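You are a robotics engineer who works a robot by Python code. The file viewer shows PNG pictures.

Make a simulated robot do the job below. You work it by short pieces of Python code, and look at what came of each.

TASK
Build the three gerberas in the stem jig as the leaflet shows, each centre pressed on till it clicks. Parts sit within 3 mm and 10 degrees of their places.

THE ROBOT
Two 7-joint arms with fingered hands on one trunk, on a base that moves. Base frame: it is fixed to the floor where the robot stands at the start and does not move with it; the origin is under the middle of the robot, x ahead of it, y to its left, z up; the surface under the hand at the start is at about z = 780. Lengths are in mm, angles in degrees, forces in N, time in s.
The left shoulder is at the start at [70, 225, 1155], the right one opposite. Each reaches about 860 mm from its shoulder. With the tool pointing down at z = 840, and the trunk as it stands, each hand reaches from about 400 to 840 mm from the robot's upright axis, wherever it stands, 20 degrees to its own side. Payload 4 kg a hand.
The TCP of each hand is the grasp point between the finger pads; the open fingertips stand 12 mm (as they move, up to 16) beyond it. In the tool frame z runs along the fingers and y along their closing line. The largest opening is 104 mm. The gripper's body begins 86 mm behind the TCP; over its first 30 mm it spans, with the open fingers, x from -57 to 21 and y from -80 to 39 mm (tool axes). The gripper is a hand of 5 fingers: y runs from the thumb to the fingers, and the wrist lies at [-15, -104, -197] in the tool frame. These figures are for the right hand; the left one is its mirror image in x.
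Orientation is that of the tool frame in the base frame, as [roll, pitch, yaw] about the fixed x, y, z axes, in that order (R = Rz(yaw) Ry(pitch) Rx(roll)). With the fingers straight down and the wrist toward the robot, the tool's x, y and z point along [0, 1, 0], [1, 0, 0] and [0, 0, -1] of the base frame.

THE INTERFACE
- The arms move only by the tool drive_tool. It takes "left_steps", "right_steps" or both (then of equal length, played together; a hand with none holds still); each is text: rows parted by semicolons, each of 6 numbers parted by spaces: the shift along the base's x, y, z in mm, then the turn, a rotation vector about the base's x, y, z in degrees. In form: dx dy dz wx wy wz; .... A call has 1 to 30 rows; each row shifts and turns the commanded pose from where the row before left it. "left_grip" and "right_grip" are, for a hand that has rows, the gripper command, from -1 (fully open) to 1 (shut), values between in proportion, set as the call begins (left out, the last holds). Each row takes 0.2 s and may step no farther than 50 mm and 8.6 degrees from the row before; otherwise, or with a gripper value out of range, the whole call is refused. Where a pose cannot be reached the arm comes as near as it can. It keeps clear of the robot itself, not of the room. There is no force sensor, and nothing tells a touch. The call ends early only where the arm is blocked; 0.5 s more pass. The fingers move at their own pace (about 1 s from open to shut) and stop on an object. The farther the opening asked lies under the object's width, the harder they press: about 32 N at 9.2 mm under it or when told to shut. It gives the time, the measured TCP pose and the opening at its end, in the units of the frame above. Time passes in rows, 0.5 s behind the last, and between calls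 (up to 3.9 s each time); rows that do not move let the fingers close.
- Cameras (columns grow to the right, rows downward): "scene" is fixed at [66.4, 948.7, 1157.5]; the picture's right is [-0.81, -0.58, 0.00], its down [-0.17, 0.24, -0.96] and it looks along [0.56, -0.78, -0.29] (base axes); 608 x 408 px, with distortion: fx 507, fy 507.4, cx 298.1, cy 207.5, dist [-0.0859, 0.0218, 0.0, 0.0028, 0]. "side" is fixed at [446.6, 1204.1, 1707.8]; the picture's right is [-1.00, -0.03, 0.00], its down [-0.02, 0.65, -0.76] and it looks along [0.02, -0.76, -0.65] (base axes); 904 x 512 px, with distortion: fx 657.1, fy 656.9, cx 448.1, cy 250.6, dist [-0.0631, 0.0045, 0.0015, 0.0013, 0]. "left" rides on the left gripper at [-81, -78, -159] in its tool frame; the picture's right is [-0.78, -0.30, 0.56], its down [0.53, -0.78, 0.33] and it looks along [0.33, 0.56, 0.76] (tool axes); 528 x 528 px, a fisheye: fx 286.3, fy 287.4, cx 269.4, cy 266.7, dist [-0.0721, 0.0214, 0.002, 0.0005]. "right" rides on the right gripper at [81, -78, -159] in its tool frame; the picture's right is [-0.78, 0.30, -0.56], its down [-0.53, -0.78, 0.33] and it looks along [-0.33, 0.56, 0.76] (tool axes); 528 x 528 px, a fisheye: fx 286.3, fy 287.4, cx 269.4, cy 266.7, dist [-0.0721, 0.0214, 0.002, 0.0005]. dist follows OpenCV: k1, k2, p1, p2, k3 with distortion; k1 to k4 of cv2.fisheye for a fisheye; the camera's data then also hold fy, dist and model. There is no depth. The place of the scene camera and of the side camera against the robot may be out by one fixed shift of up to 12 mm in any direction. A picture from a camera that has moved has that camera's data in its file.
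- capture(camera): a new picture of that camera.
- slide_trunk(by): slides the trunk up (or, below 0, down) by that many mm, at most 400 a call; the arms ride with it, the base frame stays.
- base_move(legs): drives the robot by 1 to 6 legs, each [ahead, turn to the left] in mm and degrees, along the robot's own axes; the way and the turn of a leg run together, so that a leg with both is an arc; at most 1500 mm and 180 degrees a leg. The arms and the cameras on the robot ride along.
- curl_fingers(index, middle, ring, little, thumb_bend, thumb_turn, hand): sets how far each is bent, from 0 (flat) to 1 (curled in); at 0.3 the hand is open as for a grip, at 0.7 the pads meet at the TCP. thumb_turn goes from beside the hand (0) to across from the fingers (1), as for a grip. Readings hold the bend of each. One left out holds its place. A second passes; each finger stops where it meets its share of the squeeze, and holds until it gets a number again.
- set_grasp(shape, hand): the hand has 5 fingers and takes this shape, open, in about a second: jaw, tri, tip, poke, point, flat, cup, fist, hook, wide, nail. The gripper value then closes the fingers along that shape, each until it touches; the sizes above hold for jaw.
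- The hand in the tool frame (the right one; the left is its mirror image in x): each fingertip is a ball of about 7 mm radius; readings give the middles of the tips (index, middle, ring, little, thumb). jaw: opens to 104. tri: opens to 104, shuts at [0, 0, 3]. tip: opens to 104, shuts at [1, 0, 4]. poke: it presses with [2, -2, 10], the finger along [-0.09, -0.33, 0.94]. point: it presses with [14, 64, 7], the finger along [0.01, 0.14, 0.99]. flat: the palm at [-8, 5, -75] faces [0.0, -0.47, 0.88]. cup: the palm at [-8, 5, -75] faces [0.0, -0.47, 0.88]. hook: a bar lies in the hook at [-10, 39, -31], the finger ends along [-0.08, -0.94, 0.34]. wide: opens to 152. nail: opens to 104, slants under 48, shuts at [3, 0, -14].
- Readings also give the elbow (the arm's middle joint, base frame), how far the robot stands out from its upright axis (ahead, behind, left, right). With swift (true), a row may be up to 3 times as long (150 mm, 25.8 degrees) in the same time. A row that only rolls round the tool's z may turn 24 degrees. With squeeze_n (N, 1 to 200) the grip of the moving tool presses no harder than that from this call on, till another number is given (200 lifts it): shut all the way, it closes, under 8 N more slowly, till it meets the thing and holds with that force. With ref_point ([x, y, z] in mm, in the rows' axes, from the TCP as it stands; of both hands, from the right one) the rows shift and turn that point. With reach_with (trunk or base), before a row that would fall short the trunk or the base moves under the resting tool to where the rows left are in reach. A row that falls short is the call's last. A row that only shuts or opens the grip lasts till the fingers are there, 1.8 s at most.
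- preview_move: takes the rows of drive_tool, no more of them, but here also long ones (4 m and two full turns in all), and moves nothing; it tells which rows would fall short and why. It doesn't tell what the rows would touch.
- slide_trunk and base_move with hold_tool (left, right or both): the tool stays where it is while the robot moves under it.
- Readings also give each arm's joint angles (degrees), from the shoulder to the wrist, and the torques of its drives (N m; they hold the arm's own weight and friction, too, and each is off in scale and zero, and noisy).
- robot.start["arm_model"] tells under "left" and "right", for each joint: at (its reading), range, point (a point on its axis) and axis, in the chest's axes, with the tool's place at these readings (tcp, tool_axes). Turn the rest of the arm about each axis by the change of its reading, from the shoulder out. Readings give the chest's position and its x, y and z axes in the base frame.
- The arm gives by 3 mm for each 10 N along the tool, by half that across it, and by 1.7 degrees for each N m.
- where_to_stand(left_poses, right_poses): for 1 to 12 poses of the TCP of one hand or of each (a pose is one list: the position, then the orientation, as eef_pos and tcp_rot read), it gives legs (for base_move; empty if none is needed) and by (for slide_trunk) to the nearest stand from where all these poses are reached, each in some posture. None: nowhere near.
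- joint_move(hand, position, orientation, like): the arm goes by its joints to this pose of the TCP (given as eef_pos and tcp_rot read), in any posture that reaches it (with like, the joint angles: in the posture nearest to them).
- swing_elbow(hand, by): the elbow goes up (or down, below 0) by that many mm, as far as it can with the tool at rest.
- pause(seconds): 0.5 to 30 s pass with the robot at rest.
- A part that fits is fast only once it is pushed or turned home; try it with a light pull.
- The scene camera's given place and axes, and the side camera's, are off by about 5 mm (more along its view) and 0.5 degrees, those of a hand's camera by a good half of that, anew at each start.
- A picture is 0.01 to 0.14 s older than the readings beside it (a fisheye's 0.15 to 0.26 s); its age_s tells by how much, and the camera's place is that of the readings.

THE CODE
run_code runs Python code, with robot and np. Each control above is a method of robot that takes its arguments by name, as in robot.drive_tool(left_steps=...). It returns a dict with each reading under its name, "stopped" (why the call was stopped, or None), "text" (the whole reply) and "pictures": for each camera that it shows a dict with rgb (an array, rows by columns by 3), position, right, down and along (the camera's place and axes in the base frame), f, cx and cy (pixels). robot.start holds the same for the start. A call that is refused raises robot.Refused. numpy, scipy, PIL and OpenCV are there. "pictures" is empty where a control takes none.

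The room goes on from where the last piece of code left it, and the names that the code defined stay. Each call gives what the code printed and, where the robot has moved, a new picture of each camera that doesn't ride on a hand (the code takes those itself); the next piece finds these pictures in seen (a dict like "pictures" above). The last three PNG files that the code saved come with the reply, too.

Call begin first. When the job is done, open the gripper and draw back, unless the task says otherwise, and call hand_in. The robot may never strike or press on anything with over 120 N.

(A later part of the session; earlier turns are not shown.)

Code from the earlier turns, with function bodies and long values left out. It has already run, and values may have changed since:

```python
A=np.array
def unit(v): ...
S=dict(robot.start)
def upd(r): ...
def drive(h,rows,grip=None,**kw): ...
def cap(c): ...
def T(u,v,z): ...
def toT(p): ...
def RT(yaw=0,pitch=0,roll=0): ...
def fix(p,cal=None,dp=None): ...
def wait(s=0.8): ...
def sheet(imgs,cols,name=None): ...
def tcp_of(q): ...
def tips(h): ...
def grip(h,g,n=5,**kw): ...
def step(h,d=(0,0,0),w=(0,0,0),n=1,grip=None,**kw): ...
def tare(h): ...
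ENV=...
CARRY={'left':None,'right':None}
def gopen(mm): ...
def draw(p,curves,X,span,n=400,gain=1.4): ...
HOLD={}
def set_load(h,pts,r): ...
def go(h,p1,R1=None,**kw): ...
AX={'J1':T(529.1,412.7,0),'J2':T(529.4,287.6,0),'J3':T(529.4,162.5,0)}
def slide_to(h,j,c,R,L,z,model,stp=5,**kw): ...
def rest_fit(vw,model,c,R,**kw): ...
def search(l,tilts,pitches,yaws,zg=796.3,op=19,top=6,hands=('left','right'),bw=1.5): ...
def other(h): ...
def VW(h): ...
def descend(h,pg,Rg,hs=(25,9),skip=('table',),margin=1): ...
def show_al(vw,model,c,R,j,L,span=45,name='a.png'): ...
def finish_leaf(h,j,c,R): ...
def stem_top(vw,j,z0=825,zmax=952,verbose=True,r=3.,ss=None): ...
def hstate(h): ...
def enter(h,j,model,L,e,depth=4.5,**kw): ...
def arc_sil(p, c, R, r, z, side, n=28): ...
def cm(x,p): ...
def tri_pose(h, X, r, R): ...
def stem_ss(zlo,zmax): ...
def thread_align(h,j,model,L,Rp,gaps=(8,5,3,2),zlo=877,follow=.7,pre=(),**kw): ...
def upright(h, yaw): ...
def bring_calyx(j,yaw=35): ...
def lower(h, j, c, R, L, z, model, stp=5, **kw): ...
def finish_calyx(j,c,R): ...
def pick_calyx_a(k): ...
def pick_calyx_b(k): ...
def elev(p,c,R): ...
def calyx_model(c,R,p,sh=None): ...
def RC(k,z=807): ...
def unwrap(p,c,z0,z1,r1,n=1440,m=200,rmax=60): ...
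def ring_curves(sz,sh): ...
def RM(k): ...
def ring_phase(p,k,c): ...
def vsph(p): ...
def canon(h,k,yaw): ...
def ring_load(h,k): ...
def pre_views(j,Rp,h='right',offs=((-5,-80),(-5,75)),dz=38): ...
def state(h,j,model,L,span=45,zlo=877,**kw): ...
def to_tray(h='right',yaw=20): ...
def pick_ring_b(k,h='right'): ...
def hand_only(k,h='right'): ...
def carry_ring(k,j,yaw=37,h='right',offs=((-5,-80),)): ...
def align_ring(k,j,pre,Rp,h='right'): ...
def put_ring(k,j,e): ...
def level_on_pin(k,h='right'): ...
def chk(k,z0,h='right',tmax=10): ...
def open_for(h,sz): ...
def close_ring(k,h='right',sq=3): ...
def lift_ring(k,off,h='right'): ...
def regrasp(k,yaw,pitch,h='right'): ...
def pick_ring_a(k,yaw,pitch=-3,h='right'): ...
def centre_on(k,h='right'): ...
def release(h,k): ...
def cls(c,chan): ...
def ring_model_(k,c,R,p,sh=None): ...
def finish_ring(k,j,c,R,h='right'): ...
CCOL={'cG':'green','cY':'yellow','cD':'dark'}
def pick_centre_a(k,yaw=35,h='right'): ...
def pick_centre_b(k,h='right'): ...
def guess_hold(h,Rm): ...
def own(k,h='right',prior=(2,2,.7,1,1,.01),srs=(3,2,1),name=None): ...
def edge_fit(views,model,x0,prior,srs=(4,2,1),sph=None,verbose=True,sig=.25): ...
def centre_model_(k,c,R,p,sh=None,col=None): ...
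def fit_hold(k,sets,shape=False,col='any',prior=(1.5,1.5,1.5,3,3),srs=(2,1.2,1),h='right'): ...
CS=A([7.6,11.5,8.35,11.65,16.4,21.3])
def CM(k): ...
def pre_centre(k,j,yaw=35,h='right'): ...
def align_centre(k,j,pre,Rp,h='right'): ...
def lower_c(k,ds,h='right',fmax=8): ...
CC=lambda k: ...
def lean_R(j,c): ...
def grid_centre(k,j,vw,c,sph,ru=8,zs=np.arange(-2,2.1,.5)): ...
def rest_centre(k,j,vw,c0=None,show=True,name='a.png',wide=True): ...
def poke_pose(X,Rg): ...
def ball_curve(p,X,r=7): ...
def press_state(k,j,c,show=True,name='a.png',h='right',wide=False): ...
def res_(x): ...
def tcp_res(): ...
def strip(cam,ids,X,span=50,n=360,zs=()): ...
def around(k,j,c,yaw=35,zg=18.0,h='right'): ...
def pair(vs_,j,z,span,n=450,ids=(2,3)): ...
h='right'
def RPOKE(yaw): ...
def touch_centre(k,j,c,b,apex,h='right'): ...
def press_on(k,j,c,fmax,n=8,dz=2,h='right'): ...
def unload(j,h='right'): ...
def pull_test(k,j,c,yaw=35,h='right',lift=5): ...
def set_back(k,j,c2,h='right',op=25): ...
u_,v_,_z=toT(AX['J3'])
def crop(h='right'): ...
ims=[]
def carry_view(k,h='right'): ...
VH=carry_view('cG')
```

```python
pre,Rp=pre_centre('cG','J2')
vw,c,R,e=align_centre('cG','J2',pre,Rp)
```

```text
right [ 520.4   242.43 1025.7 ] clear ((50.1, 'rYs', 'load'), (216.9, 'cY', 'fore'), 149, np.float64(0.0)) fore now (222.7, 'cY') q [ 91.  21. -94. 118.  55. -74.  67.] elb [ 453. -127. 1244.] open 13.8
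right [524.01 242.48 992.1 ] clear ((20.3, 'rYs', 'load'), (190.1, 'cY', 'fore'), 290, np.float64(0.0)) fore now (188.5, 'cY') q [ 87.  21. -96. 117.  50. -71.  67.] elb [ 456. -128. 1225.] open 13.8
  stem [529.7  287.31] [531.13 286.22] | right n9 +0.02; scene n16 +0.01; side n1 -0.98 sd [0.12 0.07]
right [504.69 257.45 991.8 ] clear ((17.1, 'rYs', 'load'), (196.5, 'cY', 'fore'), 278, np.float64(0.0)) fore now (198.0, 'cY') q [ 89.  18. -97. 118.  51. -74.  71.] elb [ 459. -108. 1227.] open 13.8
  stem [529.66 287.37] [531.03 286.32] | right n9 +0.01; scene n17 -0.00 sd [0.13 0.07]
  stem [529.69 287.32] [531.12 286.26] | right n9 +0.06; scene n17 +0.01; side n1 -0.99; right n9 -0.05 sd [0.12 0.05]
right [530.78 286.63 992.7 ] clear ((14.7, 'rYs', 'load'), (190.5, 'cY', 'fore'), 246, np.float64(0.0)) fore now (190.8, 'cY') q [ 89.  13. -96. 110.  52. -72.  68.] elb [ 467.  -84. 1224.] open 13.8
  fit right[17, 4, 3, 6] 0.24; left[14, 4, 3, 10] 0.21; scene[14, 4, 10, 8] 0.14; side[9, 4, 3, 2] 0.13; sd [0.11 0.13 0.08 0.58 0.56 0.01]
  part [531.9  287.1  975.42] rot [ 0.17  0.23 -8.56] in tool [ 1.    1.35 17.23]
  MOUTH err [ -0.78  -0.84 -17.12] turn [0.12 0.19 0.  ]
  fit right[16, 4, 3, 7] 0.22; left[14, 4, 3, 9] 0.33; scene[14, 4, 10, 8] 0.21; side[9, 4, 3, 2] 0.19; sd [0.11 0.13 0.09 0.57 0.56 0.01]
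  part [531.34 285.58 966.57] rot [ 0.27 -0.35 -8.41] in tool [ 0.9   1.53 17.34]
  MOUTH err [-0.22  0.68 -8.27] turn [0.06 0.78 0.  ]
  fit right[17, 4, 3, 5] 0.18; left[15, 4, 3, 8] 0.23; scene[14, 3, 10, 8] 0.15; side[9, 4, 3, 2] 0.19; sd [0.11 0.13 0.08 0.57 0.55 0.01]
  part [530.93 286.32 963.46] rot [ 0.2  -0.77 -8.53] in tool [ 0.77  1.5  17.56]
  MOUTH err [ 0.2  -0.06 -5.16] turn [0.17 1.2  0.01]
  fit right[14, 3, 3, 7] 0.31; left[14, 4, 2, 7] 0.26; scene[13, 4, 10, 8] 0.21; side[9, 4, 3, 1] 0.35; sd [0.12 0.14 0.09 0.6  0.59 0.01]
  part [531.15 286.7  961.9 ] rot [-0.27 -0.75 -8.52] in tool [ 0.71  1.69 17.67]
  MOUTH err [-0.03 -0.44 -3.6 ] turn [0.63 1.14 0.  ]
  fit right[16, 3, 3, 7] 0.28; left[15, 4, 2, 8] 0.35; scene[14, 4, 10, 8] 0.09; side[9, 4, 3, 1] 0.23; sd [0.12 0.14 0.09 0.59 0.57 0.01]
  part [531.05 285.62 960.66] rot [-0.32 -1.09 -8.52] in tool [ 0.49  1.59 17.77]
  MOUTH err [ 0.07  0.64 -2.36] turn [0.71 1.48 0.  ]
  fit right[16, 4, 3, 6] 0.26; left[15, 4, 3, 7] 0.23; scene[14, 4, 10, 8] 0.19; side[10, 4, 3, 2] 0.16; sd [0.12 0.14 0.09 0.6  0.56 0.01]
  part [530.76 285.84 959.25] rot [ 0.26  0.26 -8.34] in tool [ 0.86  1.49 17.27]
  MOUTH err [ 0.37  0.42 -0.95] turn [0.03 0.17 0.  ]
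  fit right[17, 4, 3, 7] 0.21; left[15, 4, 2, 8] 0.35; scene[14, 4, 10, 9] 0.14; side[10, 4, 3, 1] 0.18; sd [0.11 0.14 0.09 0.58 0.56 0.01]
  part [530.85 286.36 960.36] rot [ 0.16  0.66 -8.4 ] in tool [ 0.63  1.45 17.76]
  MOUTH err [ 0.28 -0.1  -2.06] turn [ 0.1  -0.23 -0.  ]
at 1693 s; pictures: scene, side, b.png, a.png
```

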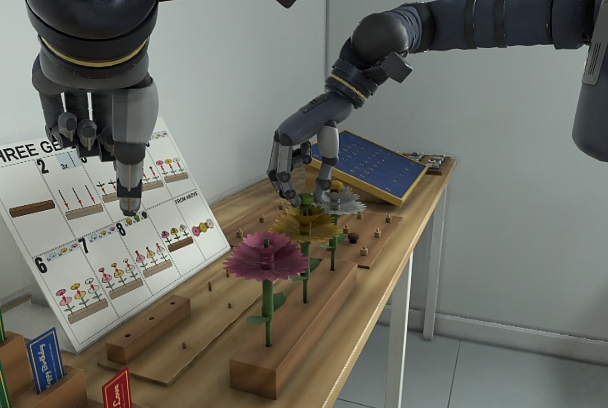

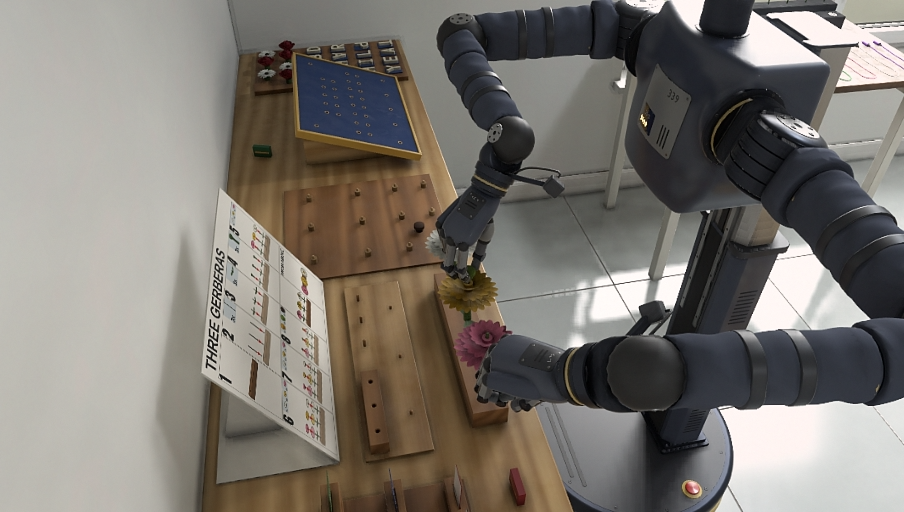

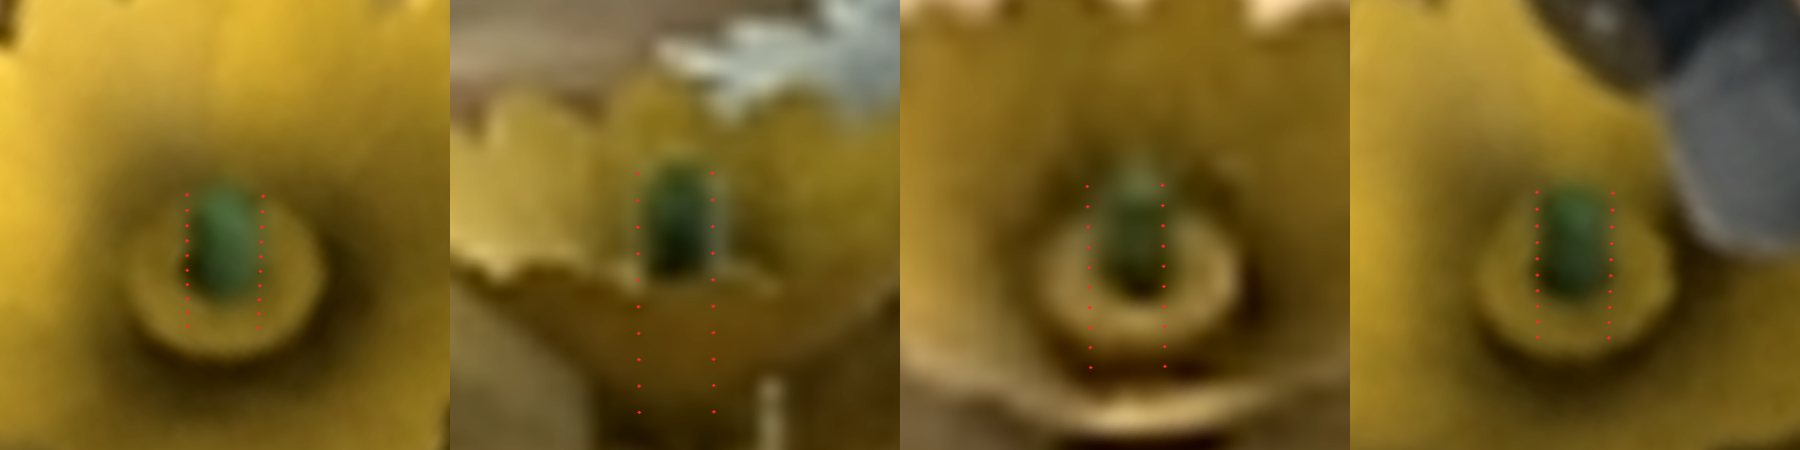

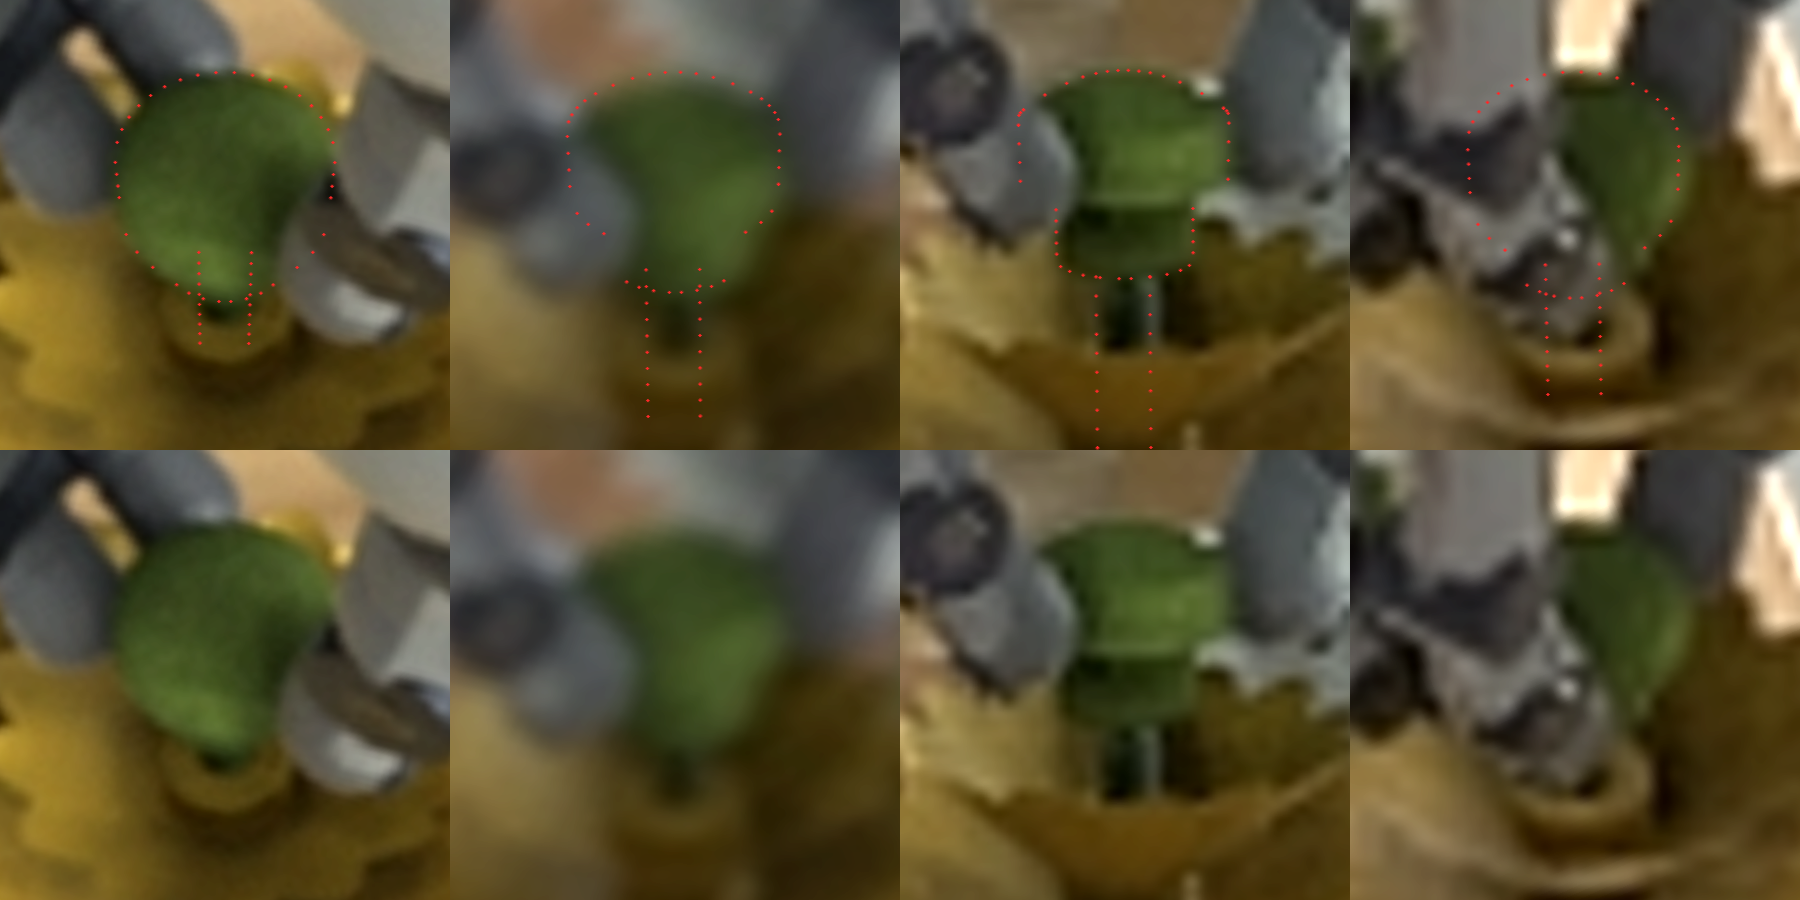

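```python
vw,c,R=lower_c('cG',[(.2,0,-2.2),(0,0,-1.7),(0,0,-1.7)])
```

```text
part [531.37 286.66 957.79] rot [-0.01  0.51 -8.36] in tool [ 0.61  1.6  17.86]
   tcp [530.46 286.17 975.7 ] F [ 0.04 -0.21 -0.17] slip [-0.02  0.15  0.11] open 13.8
  part [531.4  286.8  956.64] rot [-0.34  0.11 -8.35] in tool [ 0.67  1.45 17.31]
   tcp [530.62 286.32 974.  ] F [ 0.33 -0.19 -0.35] slip [ 0.04  0.   -0.45] open 13.8
  part [531.78 286.86 954.98] rot [-0.38  0.76 -8.37] in tool [ 0.6   1.43 17.49]
   tcp [530.99 286.45 972.51] F [ 0.03 -0.8   0.01] slip [-0.03 -0.01 -0.27] open 13.8
at 1698 s; pictures: scene, side, a.png
```

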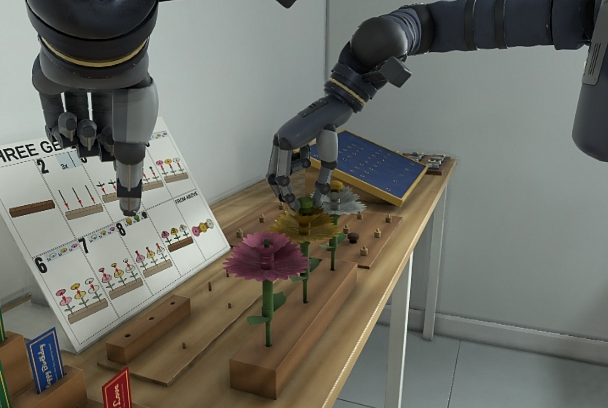

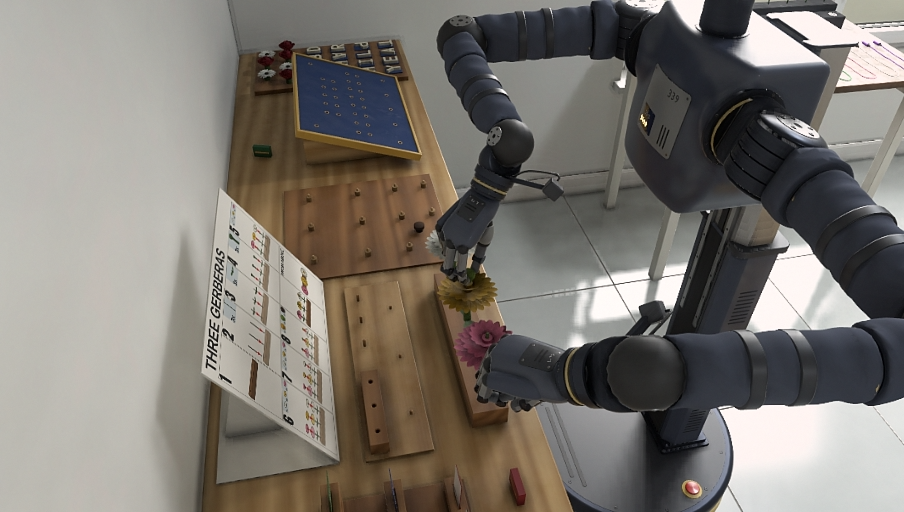

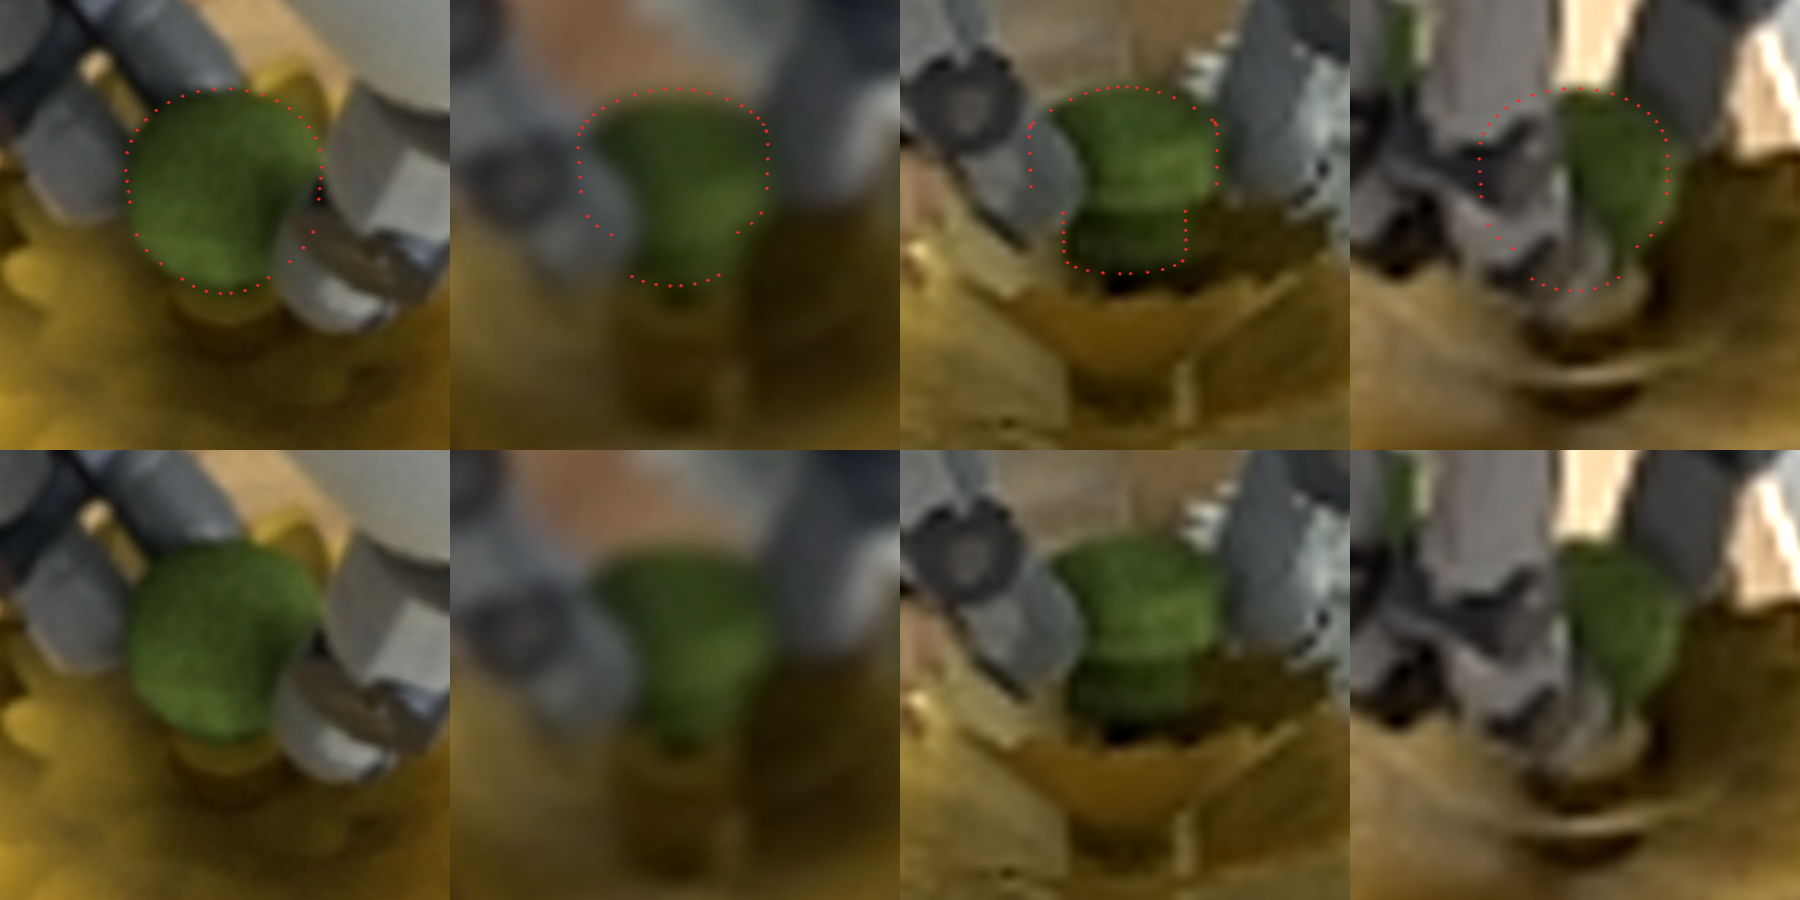

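```python
vw,c,R=lower_c('cG',[(-1.2,.4,-1.4),(-1.0,.3,-1.3),(0,0,-1.2)],fmax=3)
def let_centre(k,j,c,op=25,h='right'):
    drive(h,[np.zeros(6)]*3,None,squeeze_n=1); grip(h,gopen(op),n=8,squeeze_n=2); wait(.6)
    vw=VW(h); c,R=rest_centre(k,j,vw,c0=c*[1,1,0]+[0,0,950.3],show=False); pm,Rm=tcp_of(vw[0]); ct=Rm.T@(c-pm); print(ct)
    step(h,Rm@A([np.clip(ct[0]*.6,-1.5,1.5),np.clip(ct[1]-.5,-2,2)*.7,0])+[0,0,2],n=4)
    step(h,[0,0,8],n=8); step(h,[0,0,25],n=5); CARRY[h]=None; wait(.6); vw=VW(h); return rest_centre(k,j,vw,name='b.png')
if c[2]<952.5: c,R=let_centre('cG','J2',c)
```

```text
part [530.38 287.1  953.27] rot [-1.12  1.39 -8.42] in tool [ 0.59  1.27 17.99]
   tcp [529.74 286.82 971.3 ] F [ 0.01 -1.13  0.33] slip [-0.01 -0.16  0.5 ] open 13.8
  part [529.3  287.09 951.94] rot [-1.22  1.64 -8.37] in tool [ 0.73  1.15 17.9 ]
   tcp [528.84 286.76 969.88] F [ 0.02 -0.74  0.53] slip [ 0.13 -0.29  0.41] open 13.8
  part [529.44 286.97 950.71] rot [-0.96  1.89 -8.37] in tool [ 0.42  0.98 18.22]
   tcp [528.95 287.01 968.95] F [ 0.08 -0.79  0.48] slip [-0.18 -0.45  0.73] open 13.8
right open 26.4 bend [0.6, 0.61, 0.95, 0.96, 0.6, 1.0] tips [[7.9, 19.3, 4.5], [-8.6, 18.9, 4.1], [-25.2, -6.7, -55.3], [-37.2, -8.0, -61.1], [1.0, -20.6, 3.1]]
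  grid [527.86 286.83 949.3 ]
  fit right[18, 6, 4, 6] 0.34; left[18, 8, 6, 5] 0.20; scene[18, 8, 8, 10] 0.20; side[12, 4, 3, 5] 0.22; sd [0.07 0.07 0.09]
  centre cG [527.75 286.87 949.63] off axis [-1.65 -0.73]
[ 1.43 -0.5  19.69]
  grid [525.98 290.48 949.3 ]
  fit right[18, 8, 6] 0.34; left[17, 8, 4, 8] 0.21; scene[18, 8, 10, 10] 0.43; side[14, 8, 6, 8] 0.13; sd [0.06 0.07 0.09]
  centre cG [526.46 290.59 949.9 ] off axis [-2.94  2.99]
at 1714 s; pictures: scene, side, a.png, b.png
```

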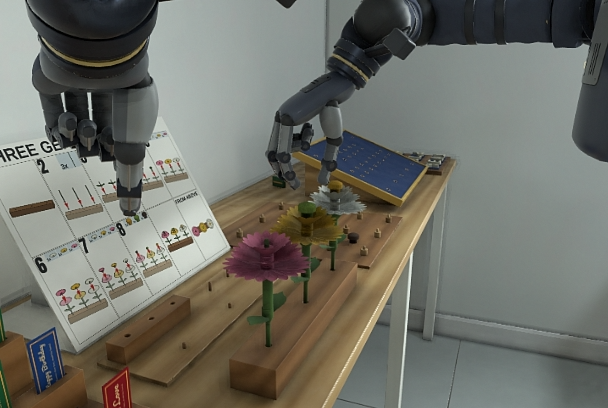

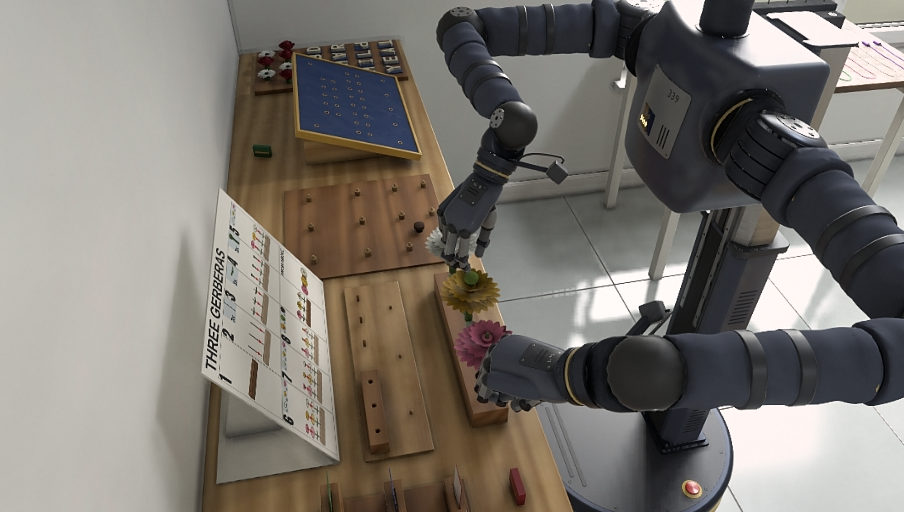

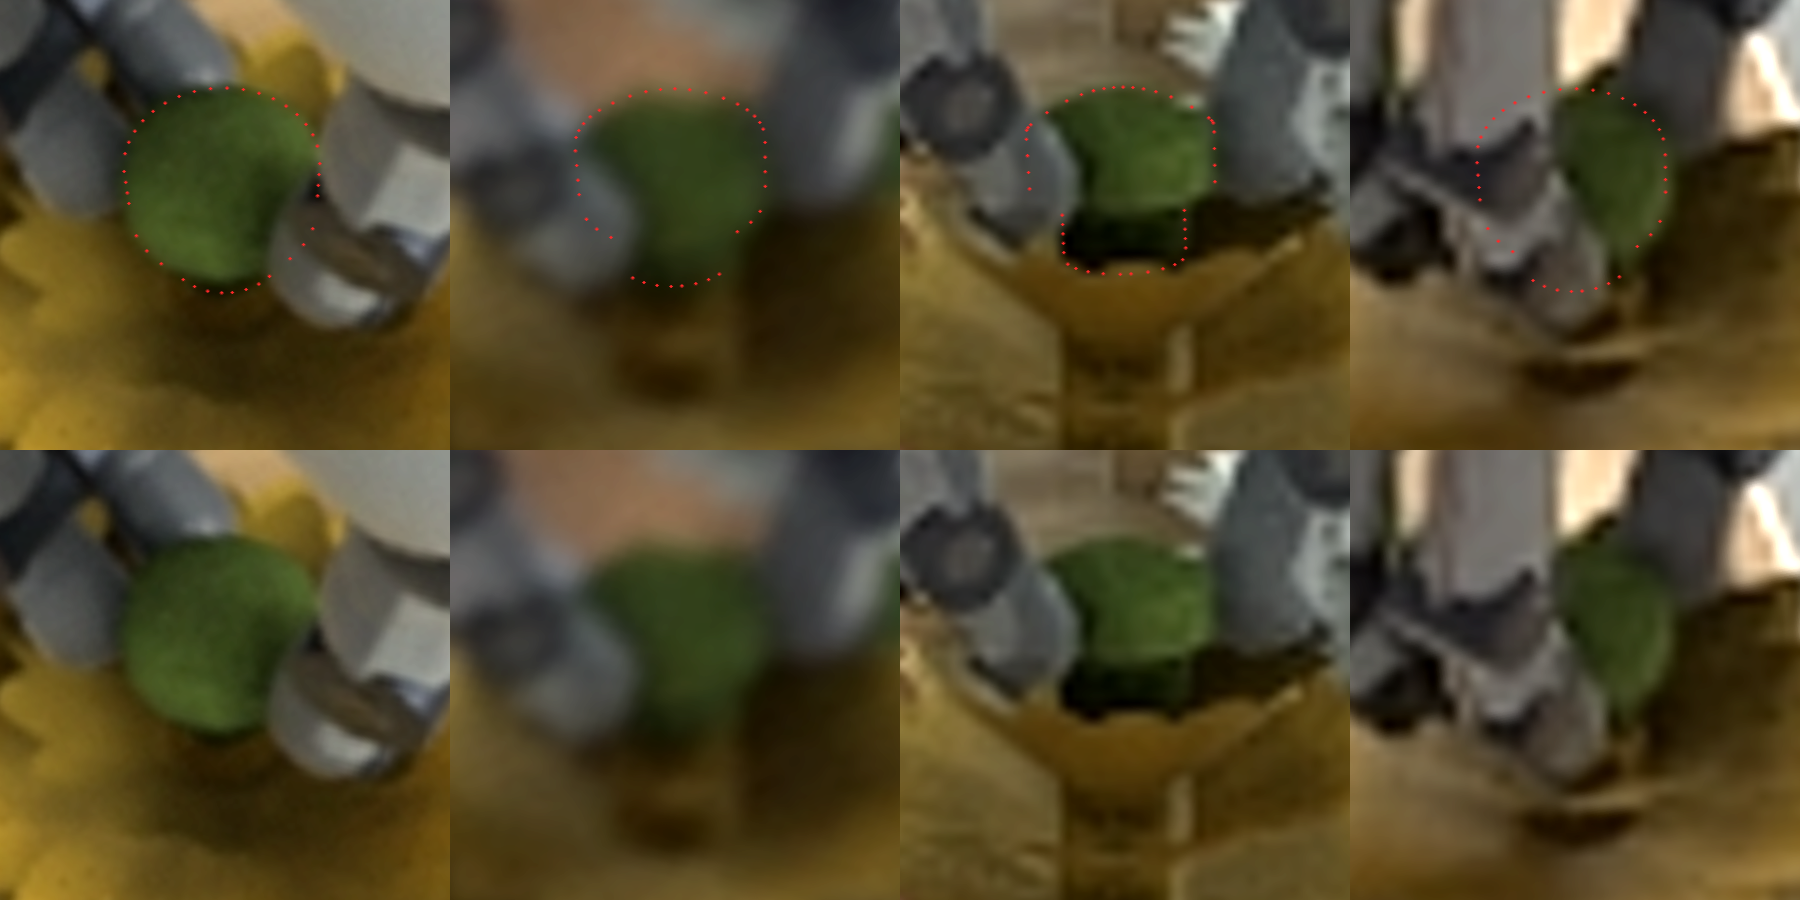

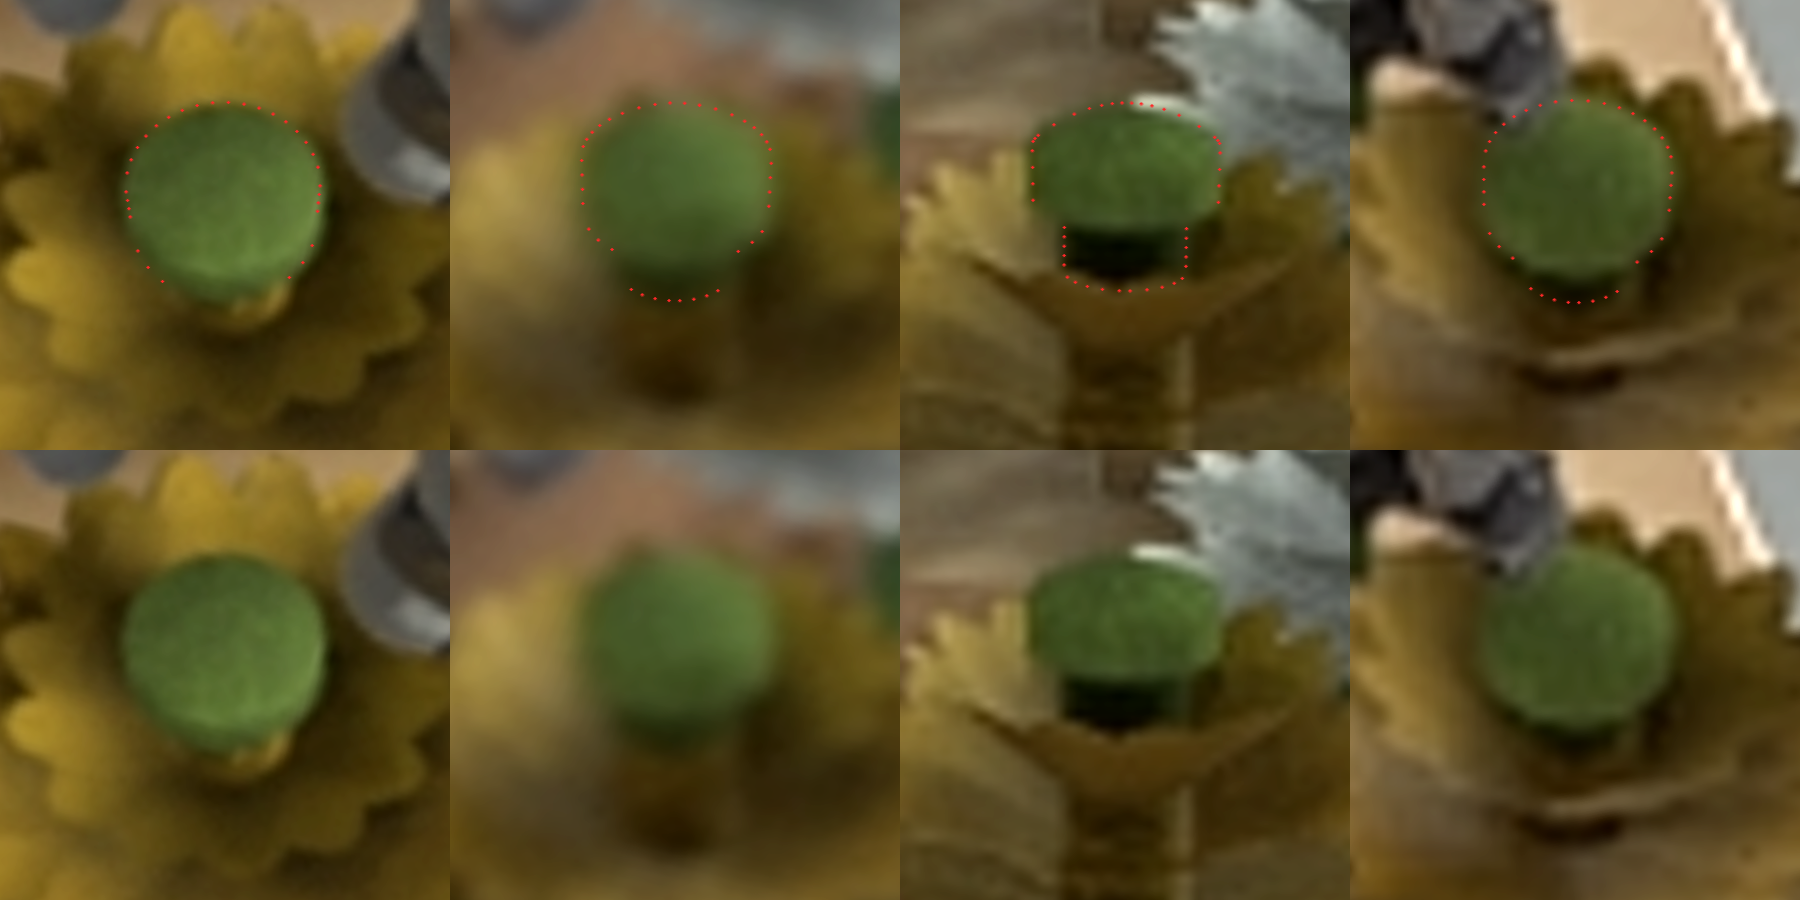

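```python
fd=unit(A([-.12,-.365,.923]))
def pre_press(k,j,c,yaw=35,h='right'):
    st='stem'+j[1]; go(h,AX[j]+[0,0,1040],RT(yaw),step=15,skip=(st,))
    upd(robot.set_grasp(shape='poke',hand=h)); drive(h,[np.zeros(6)]*2,-1,squeeze_n=1)
    Rg=RPOKE(yaw); apex=c+lean_R(j,c)[:,2]*CS[5]; pg=poke_pose(apex,Rg)
    go(h,pg+[0,0,55],Rg,step=10,skip=(st,)); go(h,pg+[0,0,12],Rg,step=10,margin=4,skip=(st,)); wait(.5); tare(h)
    return press_state(k,j,c,name='b.png')
vw,c,b,apex,Fo=pre_press('cG','J2',c)
if np.linalg.norm((b-apex)[:2])<3: vw,c,b,apex,Fo=touch_centre('cG','J2',c,b,apex)
```

```text
right [ 529.61  287.73 1040.9 ] clear ((41.2, 'rYs', 'idx2'), (220.7, 'cY', 'fore'), 246, np.float64(0.0)) fore now (231.6, 'cY') q [ 91.  15. -91. 112.  57. -72.  67.] elb [ 462.  -94. 1242.] open 23.3
right [ 526.16  288.36 1036.8 ] clear ((63.9, 'rYs', 'thb2'), (188.7, 'cY', 'fore'), 261, np.float64(0.0)) fore now (191.1, 'cY') q [ 80.  25. -92. 125.  24. -64.  81.] elb [ 439. -147. 1182.] open 0.2
right [525.24 288.38 992.3 ] clear ((20.9, 'rYs', 'thb2'), (152.2, 'cY', 'fore'), 275, np.float64(0.0)) fore now (152.3, 'cY') q [ 75.  25. -96. 123.  16. -62.  83.] elb [ 435. -146. 1156.] open 0.2
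  F [0. 0. 0.] centre [526.61 290.5  949.85] off axis [-2.79  2.9 ] ball-apex [-0.33 -0.49 19.21] cmd-meas [-0.55  0.2  -0.02] tip [1.8 0.  2.6]
  F [0. 0. 0.] centre [526.59 290.69 949.85] off axis [-2.81  3.09] ball-apex [-0.15 -0.03 10.22] cmd-meas [-0.67 -0.2  -0.75] tip [1.8 0.  2.6]
  F [ 0.13  0.14 -0.58] centre [526.54 290.32 950.01] off axis [-2.86  2.72] ball-apex [-0.65 -0.15  7.62] cmd-meas [-0.22  0.23 -0.51] tip [1.8 0.  2.6]
  F [-0.18 -0.76  0.16] centre [526.5  290.64 950.14] off axis [-2.9   3.04] ball-apex [-0.36  0.05  6.65] cmd-meas [-0.47 -0.33 -1.26] tip [1.8 0.  2.6]
  F [-0.23 -0.16  1.08] centre [527.12 290.16 949.86] off axis [-2.28  2.56] ball-apex [-2.23  0.14  5.39] cmd-meas [-0.41  1.07 -1.4 ] tip [ 3.2 -0.4  2.7]
  F [-0.03 -0.37  4.23] centre [527.69 290.85 949.66] off axis [-1.71  3.25] ball-apex [-1.64  0.2   5.57] cmd-meas [-0.35  0.15 -2.89] tip [2.4 0.6 2.9]
  F [0.16 0.2  4.27] centre [529.   285.79 950.52] off axis [-0.4  -1.81] ball-apex [-4.43  2.31  3.85] cmd-meas [ 0.63  0.19 -2.52] tip [ 3.3 -1.2  2.4]
at 1734 s; pictures: scene, side, b.png, a.png
```

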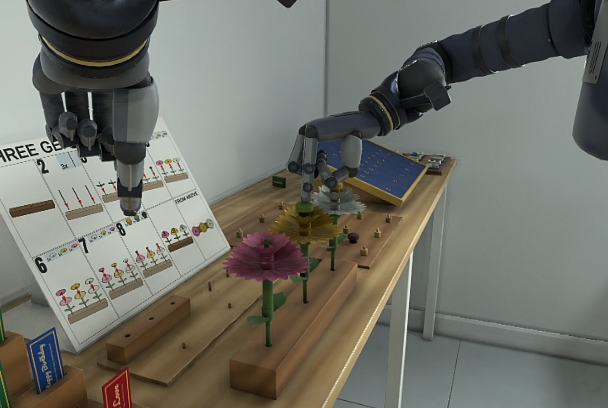

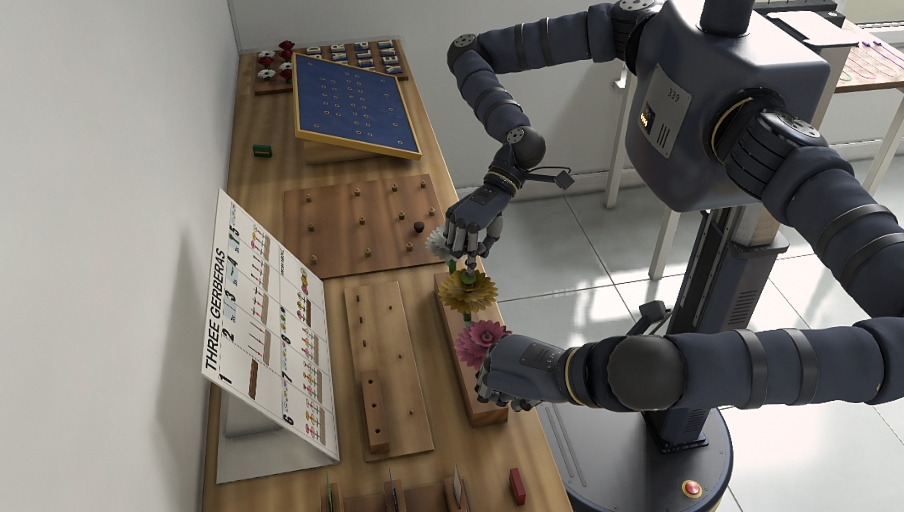

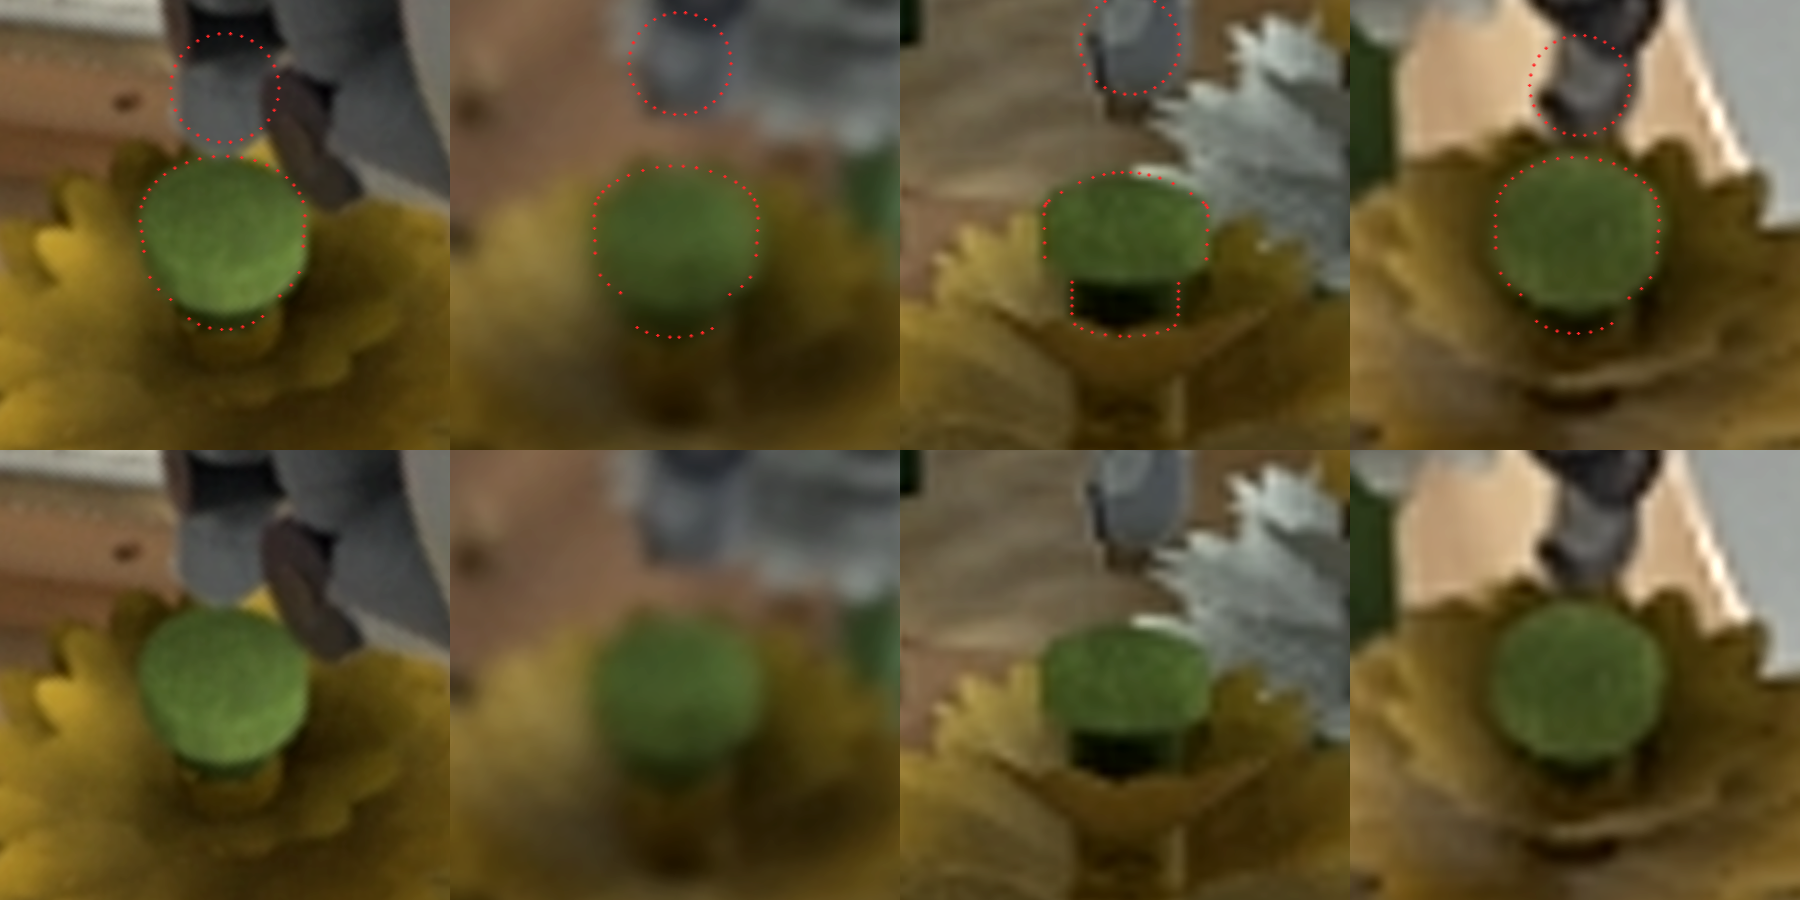

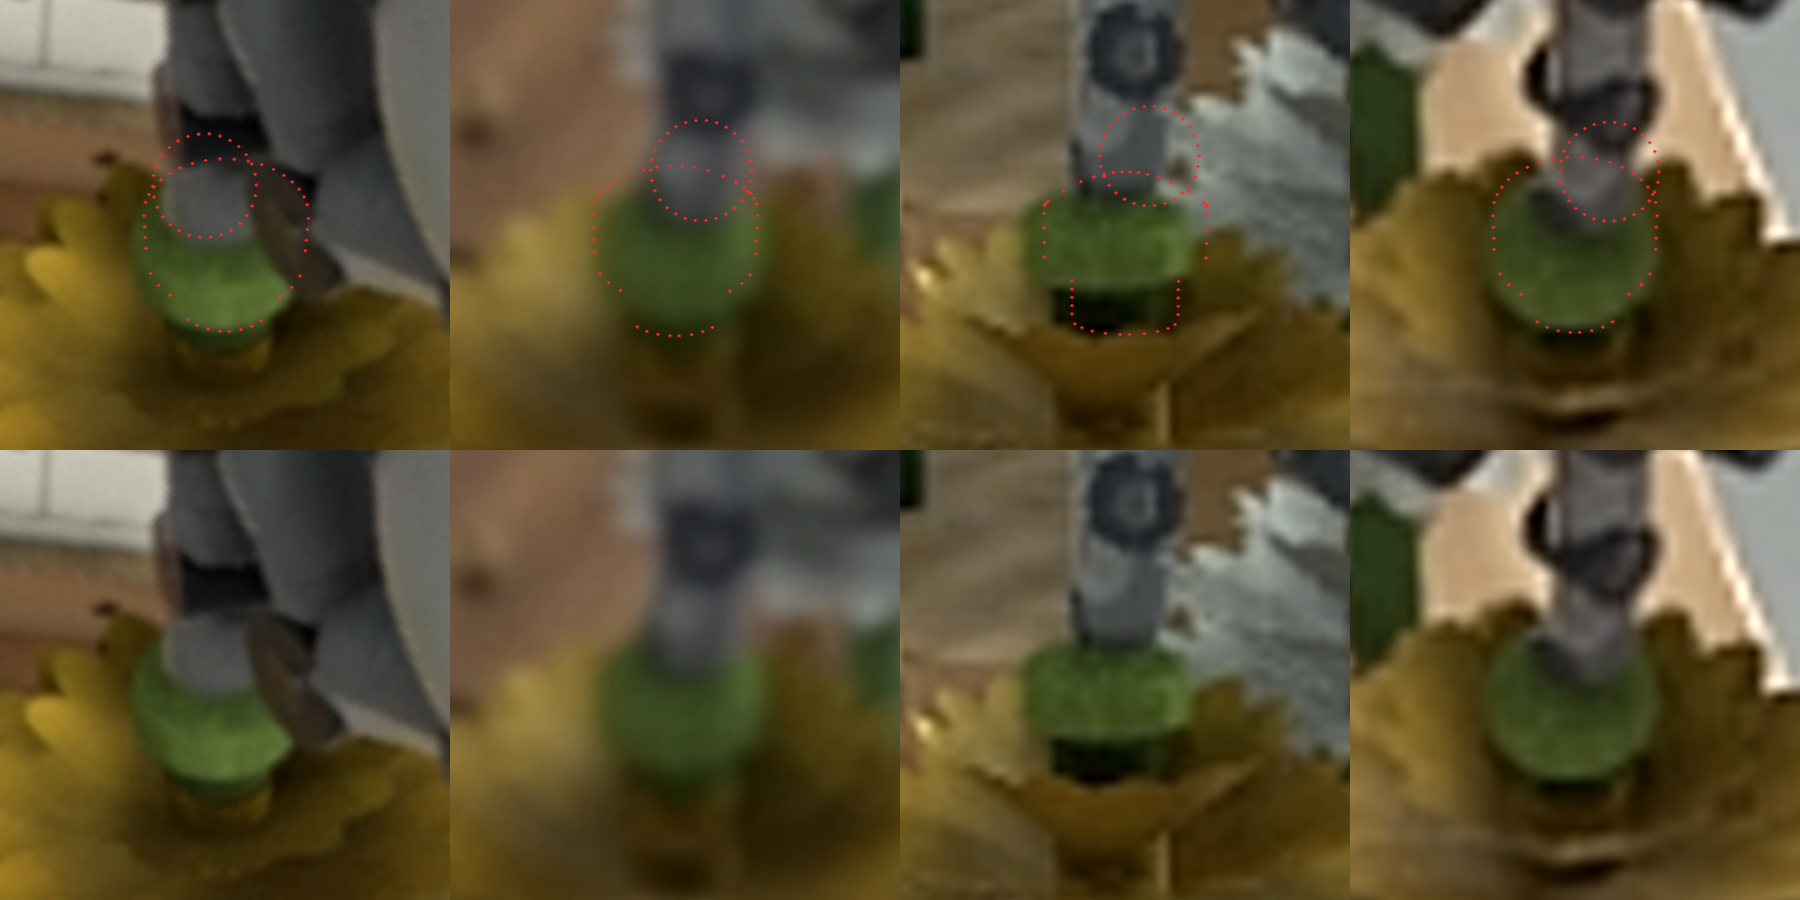

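```python
def press_on(k,j,c,fmax,n=8,dz=2,h='right',off=5.5):
    ids=[]
    for i in range(n):
        step(h,T(-.05*dz,-.1*dz,-dz),n=3); st=S['stopped']; wait(.5)
        vw,c,b,apex,Fo=press_state(k,j,c*.5+(AX[j]+[0,0,949.3])*.5,show=False,wide=True); ids.append(vw); print('     ball z %.2f'%b[2],st)
        if np.linalg.norm((b-apex)[:2])>off or Fo[2]>fmax or np.hypot(*Fo[:2])>5 or st or tips(h)[0][1]<-10: break
    ids=ids[-6:]; X_=AX[j]+[0,0,958]
    sheet(strip('scene',[v[2]['id'] for v in ids],X_,48,300)+strip('side',[v[3]['id'] for v in ids],X_,48,300)+[draw(v[0],[],X_,48,300) for v in ids],len(ids),'a.png')
    return vw,c,b,apex,Fo
step(h,T(.8,.3,0),n=1)
vw,c,b,apex,Fo=press_on('cG','J2',c,16,n=5)
```

```text
F [0.67 0.58 8.17] centre [528.99 287.63 948.84] off axis [-0.41  0.03] ball-apex [0.24 1.37 6.74] cmd-meas [ 0.38 -0.11 -5.08] tip [1.8 2.3 2.9]
     ball z 976.88 None
  F [ 0.75 -0.65 12.05] centre [522.96 284.73 949.74] off axis [-6.44 -2.87] ball-apex [-1.89  1.04  6.02] cmd-meas [ 0.62 -0.21 -6.74] tip [ 4.1 -6.  -0.7]
     ball z 977.03 None
  F [ 0.38  0.27 14.77] centre [526.39 285.69 949.21] off axis [-3.01 -1.91] ball-apex [-0.85  0.58  4.91] cmd-meas [ 0.25  0.63 -8.93] tip [ 2.5 -2.2  2.6]
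     ball z 975.42 None
  F [ 1.05  1.47 15.77] centre [533.38 289.38 949.29] off axis [3.98 1.78] ball-apex [-0.38 -0.38  4.23] cmd-meas [-1.08 -0.16 -9.38] tip [0.5 5.  4.3]
     ball z 974.81 None
  F [ 0.71  0.15 19.64] centre [527.83 286.39 949.41] off axis [-1.57 -1.21] ball-apex [-2.23  0.09  4.67] cmd-meas [ -0.65   0.09 -11.89] tip [ 3.  -2.1  1.6]
     ball z 975.38 None
at 1745 s; pictures: scene, side, a.png
```

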